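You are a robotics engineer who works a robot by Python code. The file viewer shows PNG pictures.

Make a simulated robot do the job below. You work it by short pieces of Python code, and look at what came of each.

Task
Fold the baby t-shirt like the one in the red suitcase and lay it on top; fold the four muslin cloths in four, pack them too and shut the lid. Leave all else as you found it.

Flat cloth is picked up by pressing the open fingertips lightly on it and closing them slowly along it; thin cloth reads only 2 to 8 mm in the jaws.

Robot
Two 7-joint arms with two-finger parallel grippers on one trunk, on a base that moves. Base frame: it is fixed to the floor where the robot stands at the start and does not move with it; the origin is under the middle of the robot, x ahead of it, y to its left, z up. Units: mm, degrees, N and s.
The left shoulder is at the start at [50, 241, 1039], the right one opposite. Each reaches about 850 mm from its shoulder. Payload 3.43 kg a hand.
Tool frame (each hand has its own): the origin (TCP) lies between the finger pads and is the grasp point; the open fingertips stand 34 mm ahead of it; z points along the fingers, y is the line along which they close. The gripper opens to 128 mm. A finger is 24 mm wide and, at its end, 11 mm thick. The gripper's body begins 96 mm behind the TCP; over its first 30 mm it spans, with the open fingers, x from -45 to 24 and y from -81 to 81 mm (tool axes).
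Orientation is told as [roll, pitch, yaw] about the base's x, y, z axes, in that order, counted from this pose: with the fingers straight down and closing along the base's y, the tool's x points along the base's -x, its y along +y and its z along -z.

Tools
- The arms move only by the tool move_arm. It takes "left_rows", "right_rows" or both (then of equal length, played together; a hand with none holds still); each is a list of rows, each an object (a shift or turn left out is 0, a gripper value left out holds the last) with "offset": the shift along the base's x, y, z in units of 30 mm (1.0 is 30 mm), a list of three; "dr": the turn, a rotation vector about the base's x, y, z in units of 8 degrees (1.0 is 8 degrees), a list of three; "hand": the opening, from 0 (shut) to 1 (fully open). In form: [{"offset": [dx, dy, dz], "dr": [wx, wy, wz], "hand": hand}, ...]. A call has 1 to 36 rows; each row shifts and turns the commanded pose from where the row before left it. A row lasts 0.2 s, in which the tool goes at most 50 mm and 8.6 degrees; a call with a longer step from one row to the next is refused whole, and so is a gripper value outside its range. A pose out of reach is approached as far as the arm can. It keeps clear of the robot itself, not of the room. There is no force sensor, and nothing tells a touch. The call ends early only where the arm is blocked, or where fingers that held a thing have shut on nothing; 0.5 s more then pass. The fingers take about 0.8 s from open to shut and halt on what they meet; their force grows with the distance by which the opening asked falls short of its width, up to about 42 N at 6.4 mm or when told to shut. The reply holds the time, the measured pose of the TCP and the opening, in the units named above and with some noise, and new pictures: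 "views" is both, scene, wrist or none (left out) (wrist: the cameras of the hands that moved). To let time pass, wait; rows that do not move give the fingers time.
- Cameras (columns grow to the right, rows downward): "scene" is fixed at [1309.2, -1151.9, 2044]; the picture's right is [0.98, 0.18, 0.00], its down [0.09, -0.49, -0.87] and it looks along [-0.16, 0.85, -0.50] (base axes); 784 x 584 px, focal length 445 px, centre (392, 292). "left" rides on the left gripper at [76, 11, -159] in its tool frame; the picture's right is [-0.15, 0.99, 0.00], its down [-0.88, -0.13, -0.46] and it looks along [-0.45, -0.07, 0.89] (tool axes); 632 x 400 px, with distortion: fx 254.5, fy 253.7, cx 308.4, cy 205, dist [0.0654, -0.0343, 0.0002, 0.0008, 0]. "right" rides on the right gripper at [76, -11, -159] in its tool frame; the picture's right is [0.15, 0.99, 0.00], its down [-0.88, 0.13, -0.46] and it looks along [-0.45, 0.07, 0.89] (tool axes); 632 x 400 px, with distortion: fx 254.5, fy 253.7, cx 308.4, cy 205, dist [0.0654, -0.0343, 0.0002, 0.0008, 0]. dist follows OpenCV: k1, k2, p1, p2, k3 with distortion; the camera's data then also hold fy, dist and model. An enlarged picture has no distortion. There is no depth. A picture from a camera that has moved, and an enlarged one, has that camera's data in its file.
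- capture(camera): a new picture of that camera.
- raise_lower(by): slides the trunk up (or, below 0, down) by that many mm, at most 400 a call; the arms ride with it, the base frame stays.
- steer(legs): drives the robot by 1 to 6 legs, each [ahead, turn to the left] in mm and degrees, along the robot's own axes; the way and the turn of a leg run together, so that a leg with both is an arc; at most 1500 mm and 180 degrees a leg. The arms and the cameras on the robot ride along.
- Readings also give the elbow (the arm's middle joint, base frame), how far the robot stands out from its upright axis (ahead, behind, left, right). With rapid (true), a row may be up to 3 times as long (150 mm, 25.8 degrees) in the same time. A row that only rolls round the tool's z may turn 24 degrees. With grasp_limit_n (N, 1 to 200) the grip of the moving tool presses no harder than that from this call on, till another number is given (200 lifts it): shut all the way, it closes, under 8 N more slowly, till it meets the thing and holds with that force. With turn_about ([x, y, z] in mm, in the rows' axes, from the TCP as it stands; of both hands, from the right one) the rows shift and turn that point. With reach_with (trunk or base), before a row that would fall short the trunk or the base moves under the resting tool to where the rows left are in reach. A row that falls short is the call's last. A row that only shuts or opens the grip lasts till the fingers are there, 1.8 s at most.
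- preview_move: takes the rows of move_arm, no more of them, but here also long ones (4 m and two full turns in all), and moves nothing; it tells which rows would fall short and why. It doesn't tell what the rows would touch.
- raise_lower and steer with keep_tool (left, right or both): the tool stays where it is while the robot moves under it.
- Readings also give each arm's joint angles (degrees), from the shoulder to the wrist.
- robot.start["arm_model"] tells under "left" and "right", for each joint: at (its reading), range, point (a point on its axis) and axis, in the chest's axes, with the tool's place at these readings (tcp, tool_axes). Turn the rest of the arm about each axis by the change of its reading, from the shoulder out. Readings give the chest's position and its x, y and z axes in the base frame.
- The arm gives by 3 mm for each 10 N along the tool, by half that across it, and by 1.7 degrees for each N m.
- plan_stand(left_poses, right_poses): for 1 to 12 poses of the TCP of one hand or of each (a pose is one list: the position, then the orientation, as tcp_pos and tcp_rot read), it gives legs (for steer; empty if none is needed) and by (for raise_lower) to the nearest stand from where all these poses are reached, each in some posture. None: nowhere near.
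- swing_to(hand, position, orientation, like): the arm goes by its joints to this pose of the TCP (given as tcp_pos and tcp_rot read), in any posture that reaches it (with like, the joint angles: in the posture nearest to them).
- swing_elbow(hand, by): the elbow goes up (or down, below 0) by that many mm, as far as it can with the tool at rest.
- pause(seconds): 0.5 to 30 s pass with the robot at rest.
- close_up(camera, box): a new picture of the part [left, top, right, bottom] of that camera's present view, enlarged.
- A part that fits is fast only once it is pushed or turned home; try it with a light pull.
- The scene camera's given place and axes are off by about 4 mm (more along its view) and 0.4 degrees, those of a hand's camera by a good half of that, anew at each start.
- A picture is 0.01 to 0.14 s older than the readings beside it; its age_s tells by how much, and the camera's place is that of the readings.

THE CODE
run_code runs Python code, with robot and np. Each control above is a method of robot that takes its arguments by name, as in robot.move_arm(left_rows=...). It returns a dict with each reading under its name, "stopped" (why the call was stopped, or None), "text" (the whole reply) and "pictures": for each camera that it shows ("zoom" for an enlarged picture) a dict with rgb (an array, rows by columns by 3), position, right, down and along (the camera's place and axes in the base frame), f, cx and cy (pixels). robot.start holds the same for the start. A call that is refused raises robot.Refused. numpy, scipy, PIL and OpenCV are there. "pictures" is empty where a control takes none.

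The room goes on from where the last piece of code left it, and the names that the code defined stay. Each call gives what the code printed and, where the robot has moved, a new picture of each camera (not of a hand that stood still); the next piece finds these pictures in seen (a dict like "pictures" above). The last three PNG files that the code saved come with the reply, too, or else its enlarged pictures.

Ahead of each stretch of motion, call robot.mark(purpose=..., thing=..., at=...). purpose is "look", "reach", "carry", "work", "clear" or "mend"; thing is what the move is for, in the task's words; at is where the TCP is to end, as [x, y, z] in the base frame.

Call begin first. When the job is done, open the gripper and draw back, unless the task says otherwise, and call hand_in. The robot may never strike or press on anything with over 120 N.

Request:
begin()

```text
The code runs in /workdir/runs/start0.
clock: 0.0
left_tcp_pos: [439.1, 38.8, 1042.6]
left_tcp_rot: [0.0, -0.1, 0.0]
left_gripper_width: 127.9
left_joint angles: [129.0, 13.7, -101.0, 78.0, 127.0, -97.2, 63.0]
left_elbow: [290.0, 295.0, 1229.0]
right_tcp_pos: [321.3, -359.2, 935.1]
right_tcp_rot: [-0.1, -0.1, 0.1]
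right_gripper_width: 127.9
right_joint angles: [0.0, 113.5, 15.2, 123.6, 117.6, -88.8, 36.5]
right_elbow: [69.0, -523.0, 1168.0]
trunk travel left (down, up): [-211.0, 190.0]
robot x, y, heading: [-0.5, -0.6, 0.5]
stands out: [480.0, 280.0, 360.0, 600.0]
chest position: [0.0, -0.0, 1039.4]
chest axes: [[1.0, 0.0, 0.0], [0.0, 1.0, 0.0], [0.0, 0.0, 1.0]]
at 0 s; pictures: scene, right, left
```

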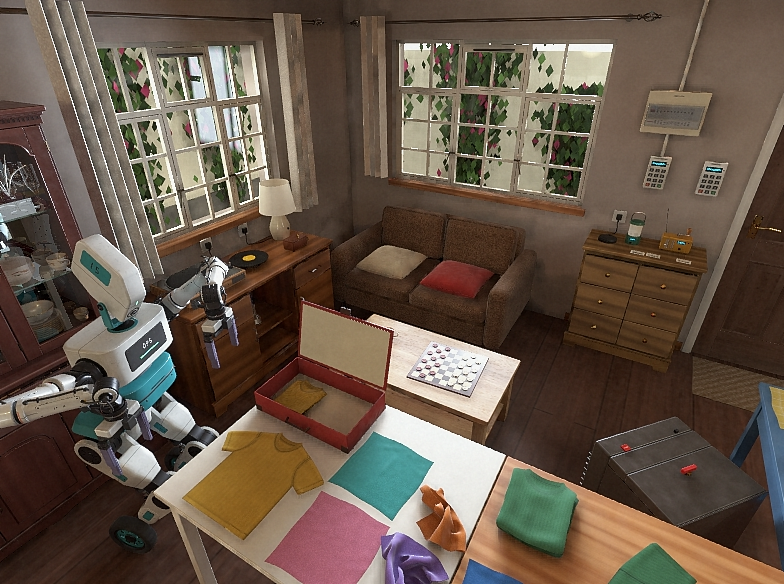

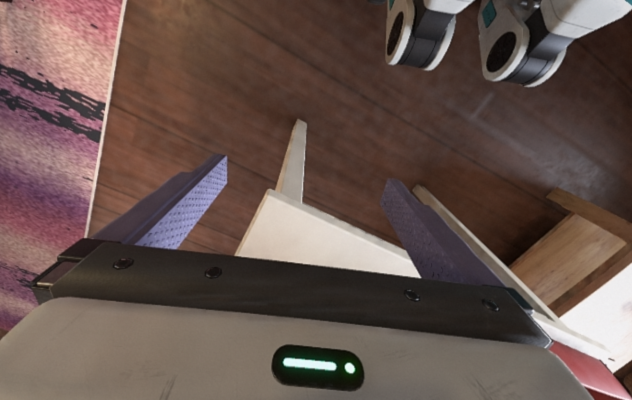

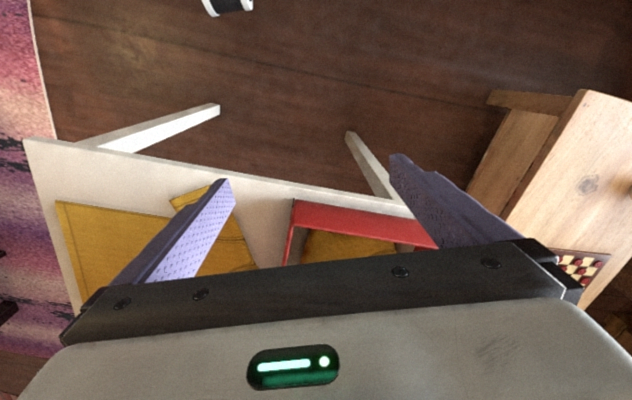

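```python
import numpy as np, cv2
from PIL import Image
print(robot.start.keys())
print(robot.start['arm_model'])
def save(p,name): Image.fromarray(p['rgb']).save(name)
r=robot.close_up(camera='scene',box=[140,290,540,584]); p=r['pictures']['zoom']; save(p,'z0.png'); Z0=p
print({k:v for k,v in p.items() if k!='rgb'}, p['rgb'].shape)
r=robot.close_up(camera='scene',box=[245,350,395,462]); Z1=r['pictures']['zoom']; save(Z1,'z1.png')
r=robot.close_up(camera='scene',box=[170,415,350,550]); Z2=r['pictures']['zoom']; save(Z2,'z2.png')
```

```text
dict_keys(['stopped', 'text', 'clock', 'left_tcp_pos', 'left_tcp_rot', 'left_gripper_width', 'left_joint angles', 'left_elbow', 'right_tcp_pos', 'right_tcp_rot', 'right_gripper_width', 'right_joint angles', 'right_elbow', 'trunk travel left (down, up)', 'robot x, y, heading', 'stands out', 'chest position', 'chest axes', 'pictures', 'arm_model'])
{'left': {'at': [129.02, 13.67, -100.97, 77.99, 127.03, -97.19, 62.99], 'range': [[-66.0, 170.0], [-23.0, 147.0], [-147.0, 147.0], [2.0, 144.0], [-164.0, 164.0], [-115.0, 115.0], [-172.0, 172.0]], 'point': [[50.0, 176.7, 0.0], [50.0, 241.1, 0.0], [120.2, 263.1, 56.9], [290.0, 295.3, 189.6], [346.8, 219.1, 213.6], [438.7, 38.7, 239.2], [438.8, 38.8, 184.2]], 'axis': [[0.0, -1.0, 0.0], [-0.6296, 0.0, 0.7769], [-0.7549, -0.2363, -0.6118], [0.5831, 0.1849, -0.791], [-0.4506, 0.8839, -0.1255], [-0.8908, -0.4543, -0.0015], [-0.0015, -0.0003, 1.0]], 'slides': [False, False, False, False, False, False, False], 'tcp': [439.1, 38.8, 3.2], 'tool_axes': [[-1.0, -0.0001, -0.0015], [-0.0001, 1.0, 0.0003], [0.0015, 0.0003, -1.0]]}, 'right': {'at': [0.02, 113.51, 15.23, 123.65, 117.64, -88.83, 36.46], 'range': [[-66.0, 170.0], [-23.0, 147.0], [-147.0, 147.0], [2.0, 144.0], [-164.0, 164.0], [-115.0, 115.0],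 [-172.0, 172.0]], 'point': [[50.0, -176.8, 0.0], [50.0, -241.2, 0.0], [50.0, -326.4, 37.1], [69.3, -523.3, 128.5], [157.1, -480.3, 135.9], [320.9, -358.8, 131.7], [321.0, -358.9, 76.7]], 'axis': [[0.0, -1.0, 0.0], [-1.0, 0.0, -0.0003], [-0.0001, -0.917, 0.3989], [-0.2629, 0.3849, 0.8847], [0.8032, 0.5953, -0.0203], [0.5955, -0.8034, 0.0021], [0.0014, -0.0016, -1.0]], 'slides': [False, False, False, False, False, False, False], 'tcp': [321.3, -359.2, -104.3], 'tool_axes': [[-1.0, -0.0016, -0.0014], [-0.0016, 1.0, -0.0016], [0.0014, -0.0016, -1.0]]}}
{'position': array([ 1309.2, -1151.9,  2044. ]), 'right': array([0.9831, 0.1829, 0.    ]), 'down': array([ 0.0908, -0.4878, -0.8682]), 'along': array([-0.1588,  0.8536, -0.4961]), 'f': 873.0, 'cx': 493.9, 'cy': 11.7, 'age_s': 0.026} (584, 784, 3)
at 0 s; pictures: z0.png, z1.png, z2.png
```

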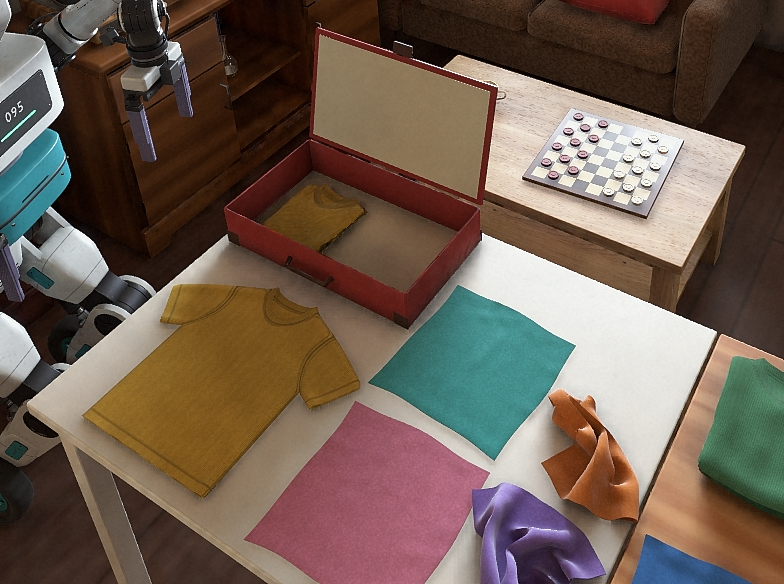

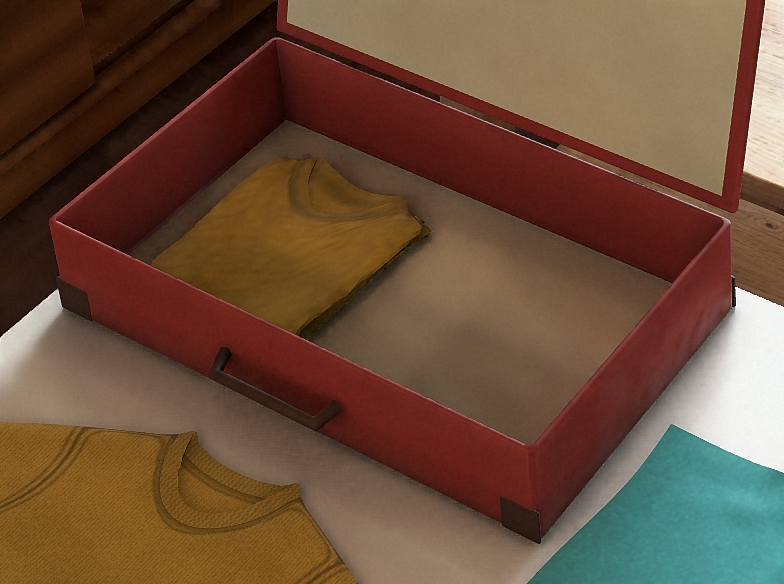

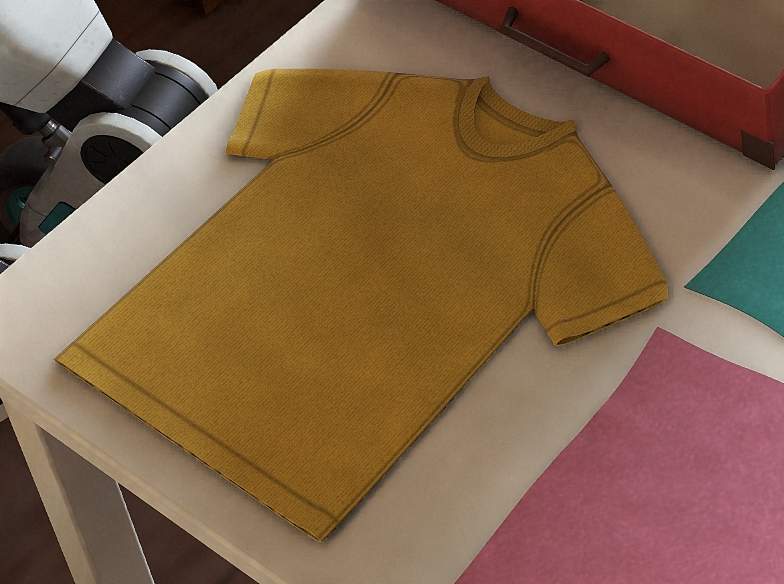

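```python
r=robot.close_up(camera='scene',box=[340,460,506,584]); Z3=r['pictures']['zoom']; save(Z3,'z3.png')
r=robot.close_up(camera='scene',box=[440,400,784,584]); Z4=r['pictures']['zoom']; save(Z4,'z4.png')
r=robot.close_up(camera='scene',box=[265,368,345,428]); Z5=r['pictures']['zoom']; save(Z5,'z5.png')
S0=robot.start['pictures']
for k,p in S0.items(): print(k,{a:v for a,v in p.items() if a!='rgb'})
```

```text
scene {'position': array([ 1309.2, -1151.9,  2044. ]), 'right': array([0.9831, 0.1829, 0.    ]), 'down': array([ 0.0908, -0.4878, -0.8682]), 'along': array([-0.1588,  0.8536, -0.4961]), 'f': 445.4, 'cx': 392.0, 'cy': 292.0, 'age_s': 0.026}
right {'position': array([ 245.2, -370.9, 1094.2]), 'right': array([-1.510e-01,  9.886e-01, -8.000e-04]), 'down': array([0.8786, 0.1345, 0.4583]), 'along': array([ 0.4532,  0.0685, -0.8888]), 'f': 254.5, 'cx': 308.4, 'cy': 205.0, 'fy': 253.7, 'dist': array([ 0.0654, -0.0343,  0.0002,  0.0008,  0.    ]), 'model': 'radial', 'age_s': 0.026}
left {'position': array([ 362. ,   50.5, 1201.5]), 'right': array([0.1435, 0.9896, 0.0019]), 'down': array([ 0.8795, -0.1284,  0.458 ]), 'along': array([ 0.4536, -0.0641, -0.8889]), 'f': 254.5, 'cx': 308.4, 'cy': 205.0, 'fy': 253.7, 'dist': array([ 0.0654, -0.0343,  0.0002,  0.0008,  0.    ]), 'model': 'radial', 'age_s': 0.045}
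at 0 s; pictures: z3.png, z4.png, z5.png
```

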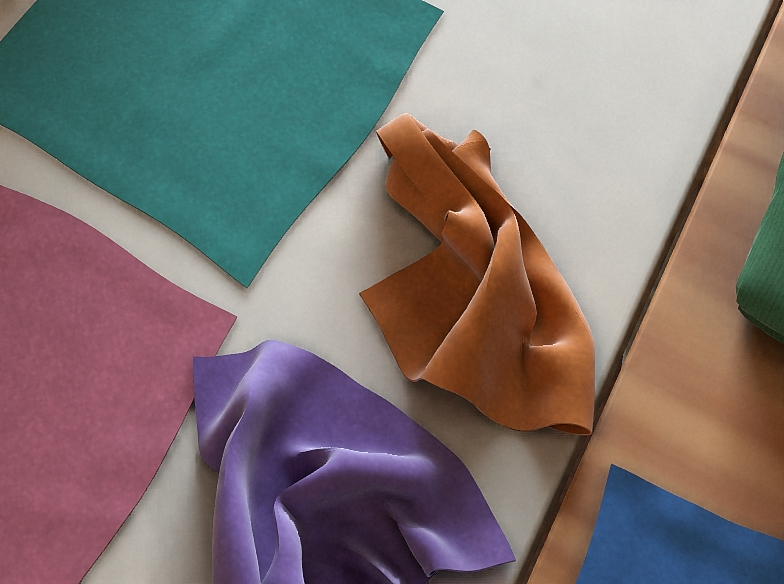

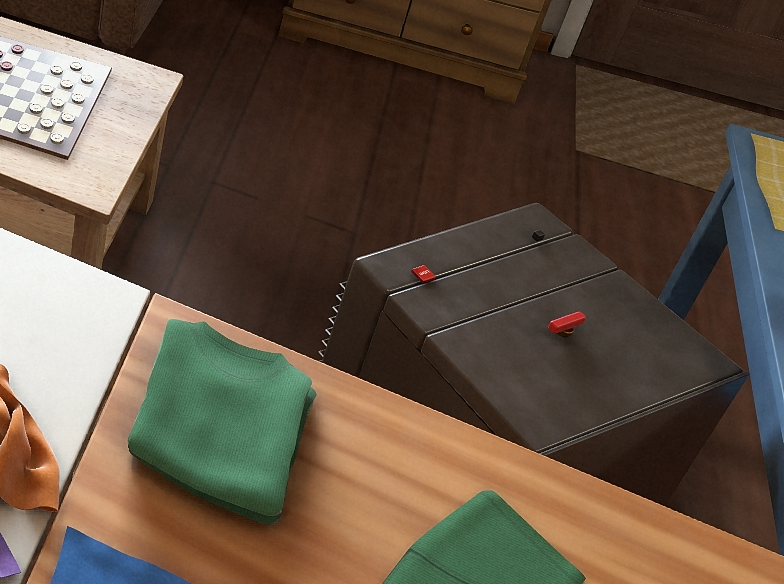

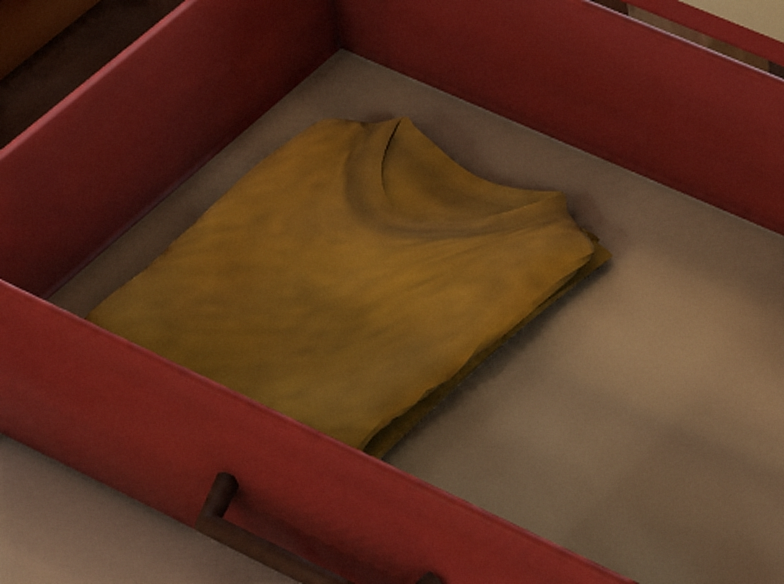

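```python
def ray(p,u,v):
    fy=p.get('fy',p['f'])
    if 'dist' in p and p.get('dist') is not None:
        K=np.array([[p['f'],0,p['cx']],[0,fy,p['cy']],[0,0,1.]])
        x,y=cv2.undistortPoints(np.array([[[u,v]]],float),K,np.array(p['dist'],float))[0,0]
    else:
        x,y=(u-p['cx'])/p['f'],(v-p['cy'])/fy
    d=np.array(p['right'])*x+np.array(p['down'])*y+np.array(p['along'])
    return np.array(p['position'],float),d/np.linalg.norm(d)
def onz(p,u,v,z):
    o,d=ray(p,u,v); return o+d*(z-o[2])/d[2]
def tri(*obs):
    A=np.zeros((3,3));b=np.zeros(3);R=[ray(*o) for o in obs]
    for o,d in R:
        M=np.eye(3)-np.outer(d,d);A+=M;b+=M@o
    X=np.linalg.solve(A,b)
    return X,[round(float(np.linalg.norm(np.cross(X-o,d))),1) for o,d in R]
def proj(p,X):
    X=np.atleast_2d(np.array(X,float))-np.array(p['position'])
    c=np.stack([X@np.array(p['right']),X@np.array(p['down']),X@np.array(p['along'])],1)
    x,y=c[:,0]/c[:,2],c[:,1]/c[:,2]
    if 'dist' in p and p.get('dist') is not None:
        k1,k2,p1,p2,k3=p['dist'];r2=x*x+y*y;g=1+k1*r2+k2*r2**2+k3*r2**3
        x,y=x*g+2*p1*x*y+p2*(r2+2*x*x),y*g+p1*(r2+2*y*y)+2*p2*x*y
    return np.stack([p['f']*x+p['cx'],p.get('fy',p['f'])*y+p['cy']],1)
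np.set_printoptions(precision=1,suppress=True)
for k in ['left','right']:
    Image.fromarray(S0[k]['rgb']).resize((1264,800),Image.LANCZOS).save(k+'0.png')
print(tri((Z0,27,404),(S0['left'],23,139),(S0['right'],269,188)))
print(tri((Z2,54,360),(S0['left'],55,201)))
```

```text
(array([ 391.4, -398.5,  789.7]), [9.0, 4.4, 7.9])
(array([ 500.2, -402.9,  799.4]), [4.4, 4.4])
at 0 s; pictures: left0.png, right0.png
```

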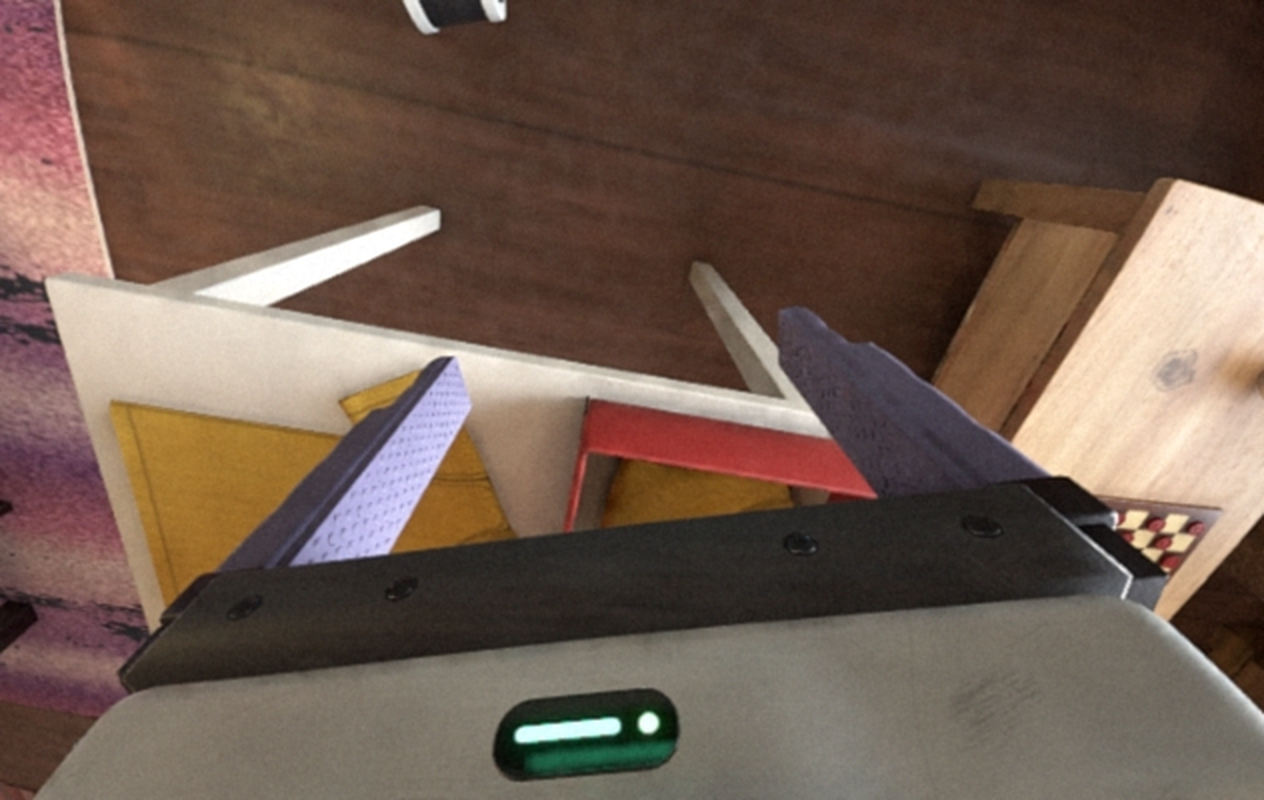

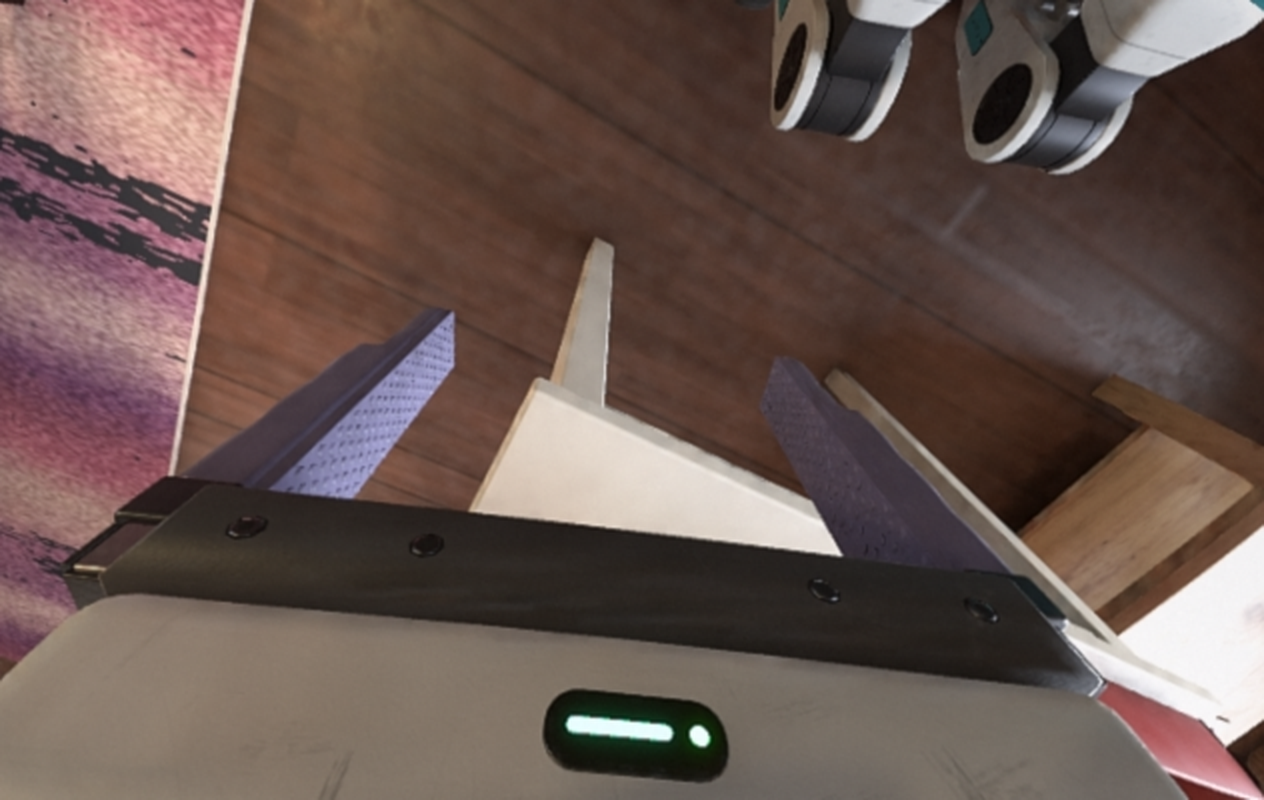

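```python
from PIL import ImageDraw
def ortho(pics,z,x0,x1,y0,y1,s=1.0,name=None,grid=100):
    # image: right = -y (robot's right), up = +x
    W=int((y1-y0)*s);H=int((x1-x0)*s)
    Y,X=np.meshgrid(y1-(np.arange(W)+.5)/s,x1-(np.arange(H)+.5)/s)
    P=np.stack([X.ravel(),Y.ravel(),np.full(X.size,z)],1)
    out=np.zeros((H,W,3),np.uint8)
    if isinstance(pics,dict): pics=[pics]
    for p in pics:
        uv=proj(p,P).astype(np.float32).reshape(H,W,2)
        dep=((P-np.array(p['position']))@np.array(p['along'])).reshape(H,W)
        h,w=p['rgb'].shape[:2]
        m=(uv[...,0]>=0)&(uv[...,0]<w-1)&(uv[...,1]>=0)&(uv[...,1]<h-1)&(dep>0)
        if 'dist' in p:
            d=P-np.array(p['position']); d/=np.linalg.norm(d,axis=1)[:,None]
            m&=((d@np.array(p['along']))>0.55).reshape(H,W)
        im=cv2.remap(np.ascontiguousarray(p['rgb']),uv[...,0]-.5,uv[...,1]-.5,cv2.INTER_CUBIC)
        out[m]=im[m]
    raw=out.copy()
    if name:
        im=Image.fromarray(out);d=ImageDraw.Draw(im,'RGBA')
        for x in range(int(np.ceil(x0/grid))*grid,int(x1)+1,grid):
            d.line([(0,(x1-x)*s),(W,(x1-x)*s)],fill=(255,255,255,70));d.text((2,(x1-x)*s-11),str(x),fill=(0,255,255,255))
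        for y in range(int(np.ceil(y0/grid))*grid,int(y1)+1,grid):
            d.line([((y1-y)*s,0),((y1-y)*s,H)],fill=(255,255,255,70));d.text(((y1-y)*s+2,2),str(y),fill=(0,255,255,255))
        im.save(name)
    return raw
def zoom(box,cam='scene'):
    return robot.close_up(camera=cam,box=list(box))['pictures']['zoom']
def tiles():
    return [zoom(b) for b in ([140,290,540,584],[150,400,350,550],[245,350,395,462],[310,410,510,560],[240,480,380,584],[360,480,500,584])]
T0=tiles()
ortho(T0,795,300,1700,-700,500,0.85,'o.png');
```

```text
at 0 s; pictures: o.png
```

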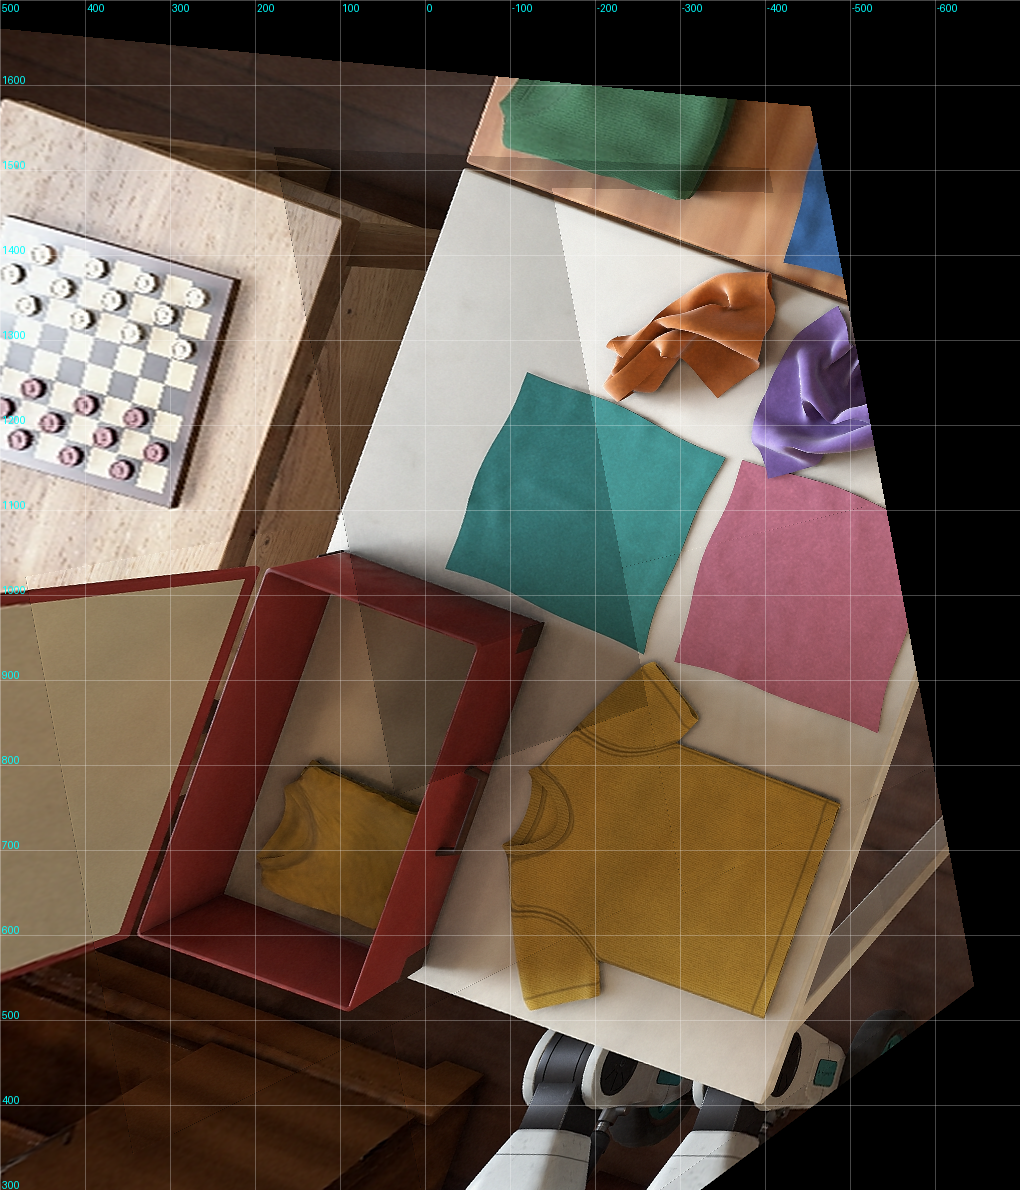

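```python
Z6=zoom([0,220,330,584]); save(Z6,'z6.png')
Z7=zoom([0,100,200,330],'left'); save(Z7,'z7.png')
Z8=zoom([0,0,300,400],'right'); save(Z8,'z8.png')
```

```text
at 0 s; pictures: z6.png, z7.png, z8.png
```

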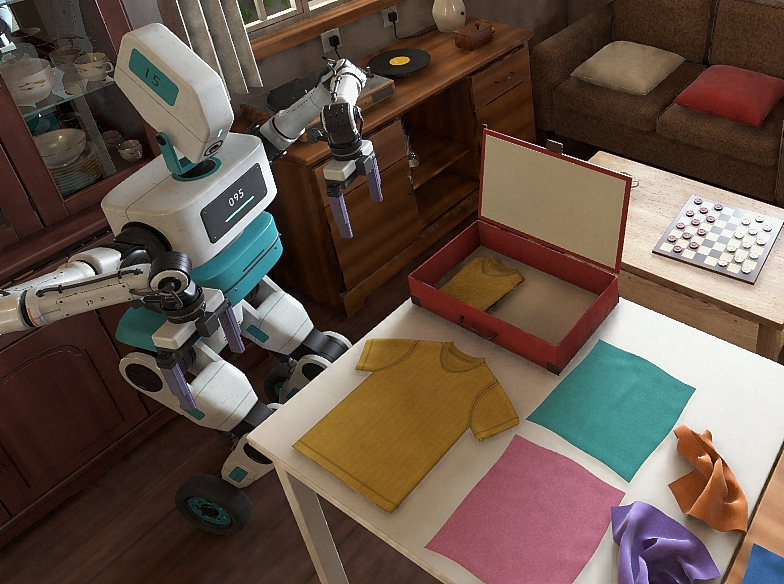

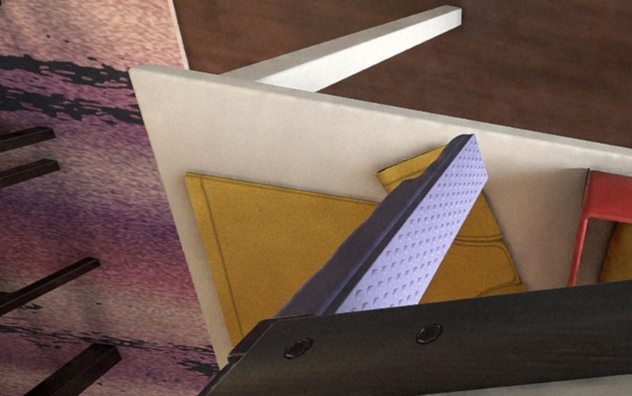

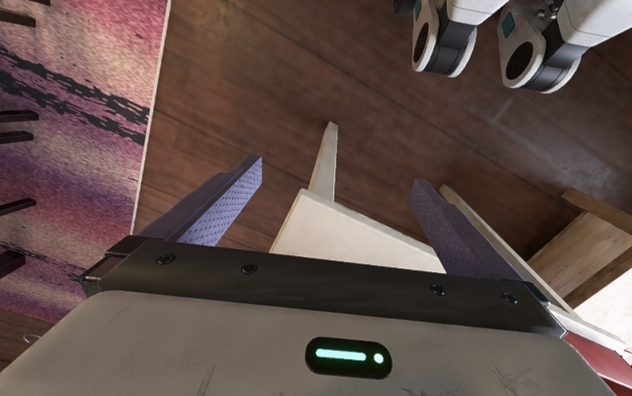

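```python
for uv in [(38,20),(38,118),(33,137),(34,202),(25,258),(332,122),(445,187),(165,0),(132,235)]: print('R',onz(Z8,*uv,0))
for uv in [(52,132),(56,166),(98,262),(118,352),(460,15)]: print('L',onz(Z7,*uv,0))
print('wheel',onz(Z6,213,510,100))
print('knee',tri((Z6,255,440),(Z8,445,50)),tri((Z6,335,350),(Z8,545,70)))
for z in (790,800):
  print(z,[onz(Z0,*uv,z) for uv in [(27,404),(716,331),(226,236),(268,584),(607,584)]])
Z9=zoom([0,0,632,400],'left'); save(Z9,'z9.png')
ortho([S0['left'],Z7,Z8,S0['right']],0,-700,1500,-1800,800,0.4,'o.png',grid=200);
```

```text
R [  226.8 -1481.8     0. ]
R [  590.6 -1620.      0. ]
R [  679.7 -1674.4     0. ]
R [ 1024.6 -1803.6     0. ]
R [ 1415.9 -2002.4     0. ]
R [ 417.4 -378.9    0. ]
R [634.5 204.8   0. ]
R [   98.  -1016.3     0. ]
R [ 1158.8 -1364.      0. ]
L [  585.5 -1617.3     0. ]
L [  685.5 -1683.4     0. ]
L [ 1030.2 -1799.1     0. ]
L [ 1430.  -2009.6     0. ]
L [ 446.7 -357.     0. ]
wheel [ -47.7 -199.5  100. ]
knee (array([ 142.3, -142.8,  395.3]), [15.3, 15.3]) (array([142.4, 192. , 331.3]), [9.4, 9.4])
790 [array([ 398.3, -392.7,  790. ]), array([1501.1,  -39.6,  790. ]), array([546.9,  20.1, 790. ]), array([ 892.9, -579.2,  790. ]), array([1342.3, -495.6,  790. ])]
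800 [array([ 405.5, -398.7,  800. ]), array([1499.6,  -48.4,  800. ]), array([553. ,  10.8, 800. ]), array([ 896.2, -583.8,  800. ]), array([1342. , -500.8,  800. ])]
at 0 s; pictures: z9.png, o.png
```

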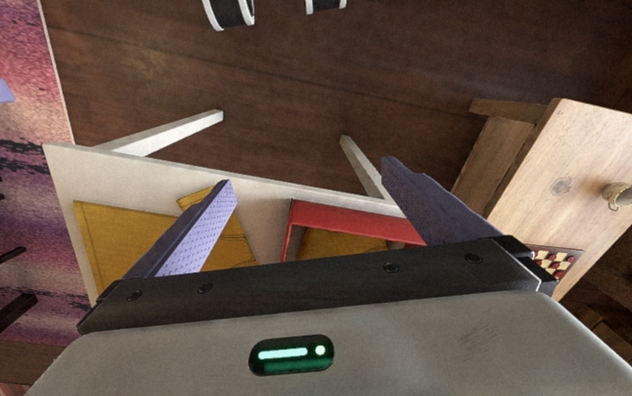

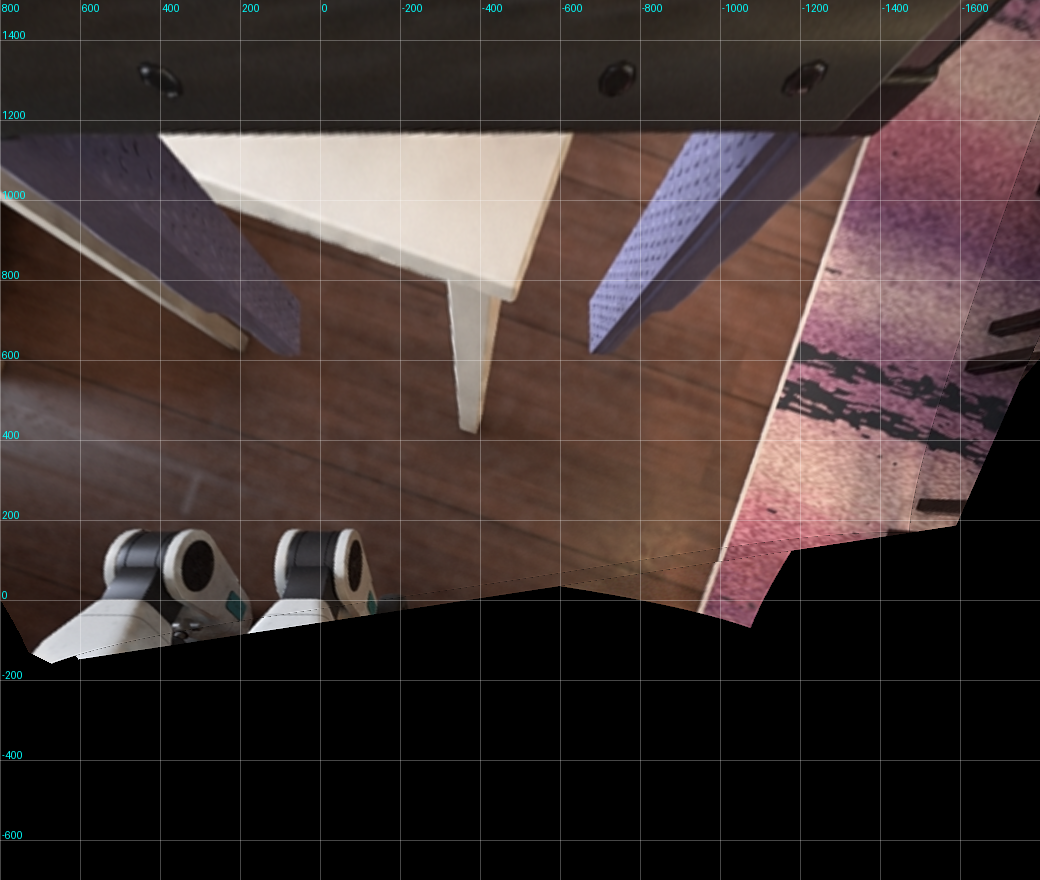

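```python
from scipy.spatial.transform import Rotation as Rot, Slerp
ZT=795.
TH=np.radians(-20.0); TO=np.array([402.,-396.,0])
RT=Rot.from_euler('z',TH).as_matrix()
def B(u,v,h=0): return TO+RT@np.array([u,v,0.])+np.array([0,0,ZT+h])
def T(X):
    X=np.array(X,float); q=(X-TO)@RT; q[...,2]=X[...,2]-ZT; return q
def tortho(pics,h,u0,u1,v0,v1,s=1.0,name=None,grid=50,marks=()):
    # image: right = +u, up = +v
    W=int((u1-u0)*s);H=int((v1-v0)*s)
    U,V=np.meshgrid(u0+(np.arange(W)+.5)/s,v1-(np.arange(H)+.5)/s)
    P=np.stack([U.ravel(),V.ravel(),np.zeros(U.size)],1)@RT.T+TO+np.array([0,0,ZT+h])
    out=np.zeros((H,W,3),np.uint8)
    if isinstance(pics,dict): pics=[pics]
    for p in pics:
        uv=proj(p,P).astype(np.float32).reshape(H,W,2)
        d=P-np.array(p['position']); d/=np.linalg.norm(d,axis=1)[:,None]
        hh,w=p['rgb'].shape[:2]
        m=(uv[...,0]>=1)&(uv[...,0]<w-1)&(uv[...,1]>=1)&(uv[...,1]<hh-1)&((d@np.array(p['along']))>(0.55 if 'dist' in p else 0.1)).reshape(H,W)
        im=cv2.remap(np.ascontiguousarray(p['rgb']),uv[...,0]-.5,uv[...,1]-.5,cv2.INTER_CUBIC)
        out[m]=im[m]
    if name:
        im=Image.fromarray(out);d=ImageDraw.Draw(im,'RGBA')
        for u in range(int(np.ceil(u0/grid))*grid,int(u1)+1,grid):
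            d.line([((u-u0)*s,0),((u-u0)*s,H)],fill=(255,255,255,60));d.text(((u-u0)*s+2,2),str(u),fill=(0,255,255,255))
        for v in range(int(np.ceil(v0/grid))*grid,int(v1)+1,grid):
            d.line([(0,(v1-v)*s),(W,(v1-v)*s)],fill=(255,255,255,60));d.text((2,(v1-v)*s-11),str(v),fill=(0,255,255,255))
        for m in marks:
            x,y=(m[0]-u0)*s,(v1-m[1])*s; d.ellipse([x-3,y-3,x+3,y+3],outline=(255,0,0,255))
        im.save(name)
    return out
def sbox(u0,u1,v0,v1,h=0,h1=None):
    P=[B(u,v,hh) for u in (u0,u1) for v in (v0,v1) for hh in (h,h if h1 is None else h1)]
    q=proj(S0['scene'],P); a=q.min(0);b=q.max(0)
    return [int(max(0,a[0])),int(max(0,a[1])),int(min(784,b[0]+1)),int(min(584,b[1]+1))]
def top(u0,u1,v0,v1,s=2,name='o.png',h=0,grid=50,marks=()):
    p=zoom(sbox(u0,u1,v0,v1,h)); tortho(p,h,u0,u1,v0,v1,s,name,grid,marks); return p
p=top(-20,520,-20,460,2,'o.png',h=2)
p=top(-20,480,420,740,2.2,'o2.png',h=15)
tortho(T0[:1],0,-50,1000,-50,750,1.1,'o3.png');
```

```text
at 0 s; pictures: o.png, o2.png, o3.png
```

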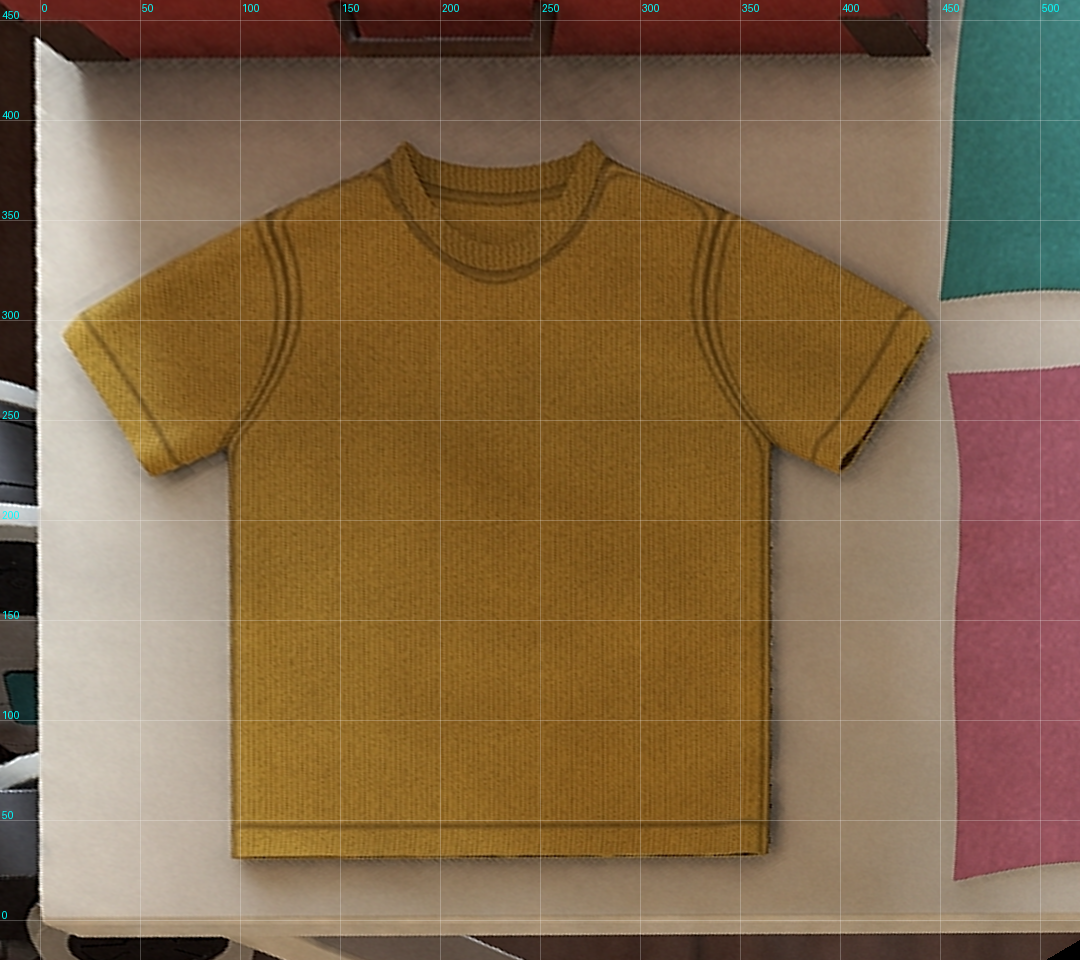

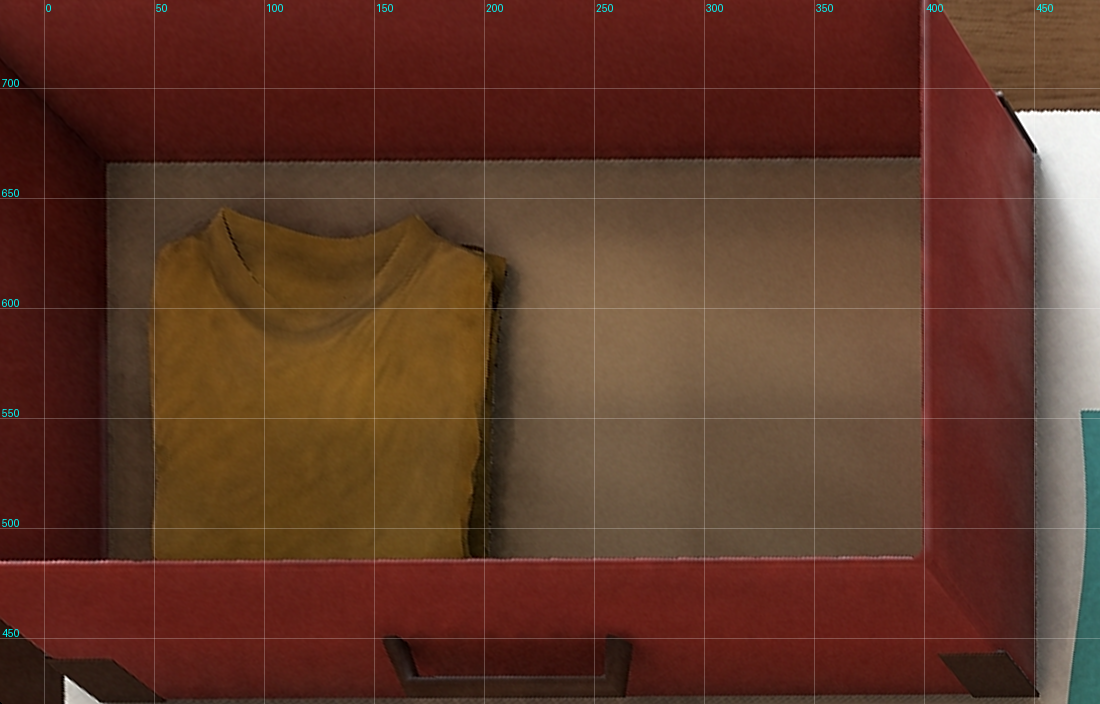

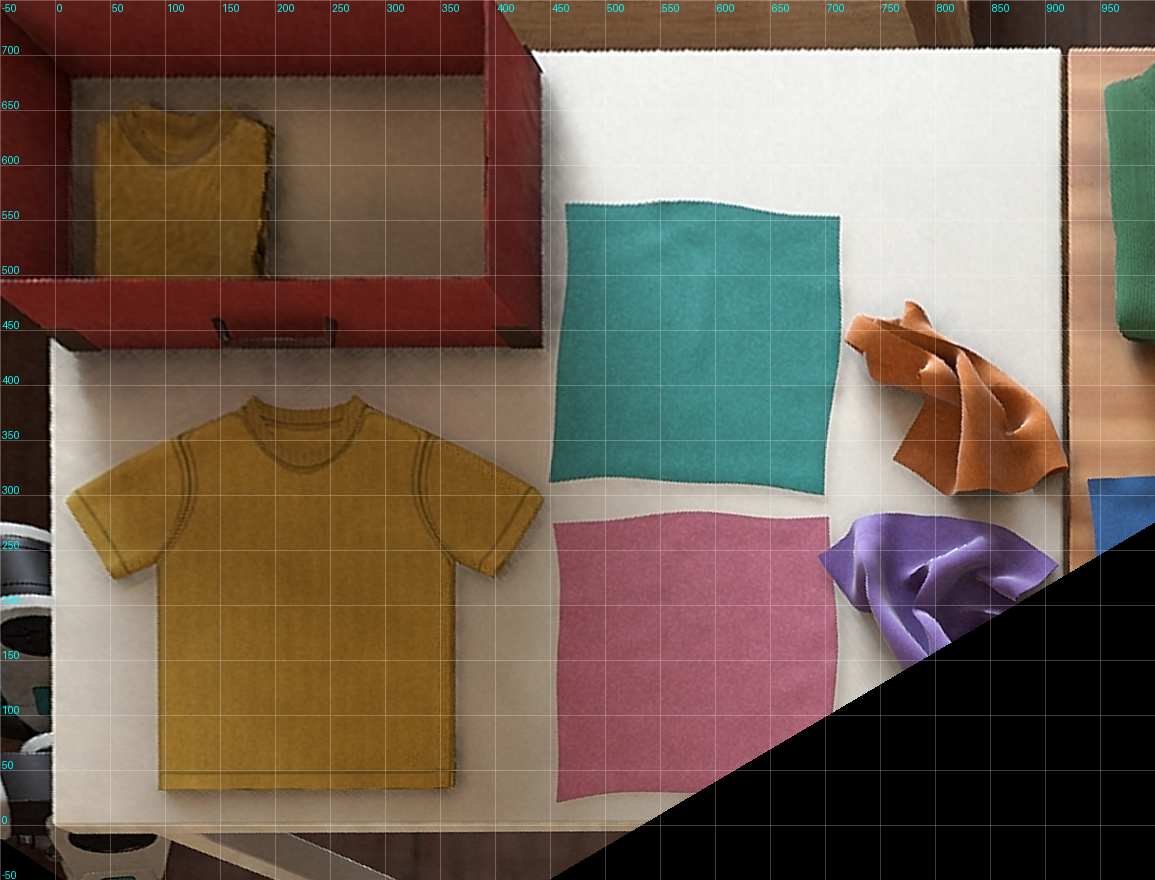

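```python
def onplane(p,u,v,n,c):
    o,d=ray(p,u,v); n=np.array(n,float); return o+d*(c-o@n)/(d@n)
UH=RT[:,0];VH=RT[:,1]
def onv(p,a,b,v): return T(onplane(p,a,b,VH,v+TO@VH))
def onu(p,a,b,u): return T(onplane(p,a,b,UH,u+TO@UH))
def onh(p,a,b,h=0): return T(onz(p,a,b,ZT+h))
print('case bottom FR',onh(Z1,541,543),'top FR',onv(Z1,531,447,432),'top FL',onv(Z1,50,219,432))
print('top BR',onu(Z1,729,219,442),'top BL',onv(Z1,277,37,685))
print('lid top L,R',onu(Z0,316,28,18),onu(Z0,498,85,442), 'lid bottom R',onu(Z1,738,211,442))
print('handle',onu(Z1,318,428,282),onu(Z1,212,375,176))
Z10=zoom([60,290,220,470]); save(Z10,'z10.png')
ortho([Z9],815,400,800,-150,350,2,'o.png',grid=50);
tortho([zoom([250,170,450,290],'left')],20,-20,250,380,720,3,'o2.png');
```

```text
case bottom FR [444.6 434.6   0. ] top FR [444. 432.  92.] top FL [ 17.3 432.   87.3]
top BR [442.  679.4  89.8] top BL [ 10.8 685.   79.7]
lid top L,R [ 18.  736.4 334. ] [442.  748.9 333.8] lid bottom R [442.  692.   87.6]
handle [282.  407.9  42.6] [176.  417.7  27.5]
at 0 s; pictures: z10.png, o.png, o2.png
```

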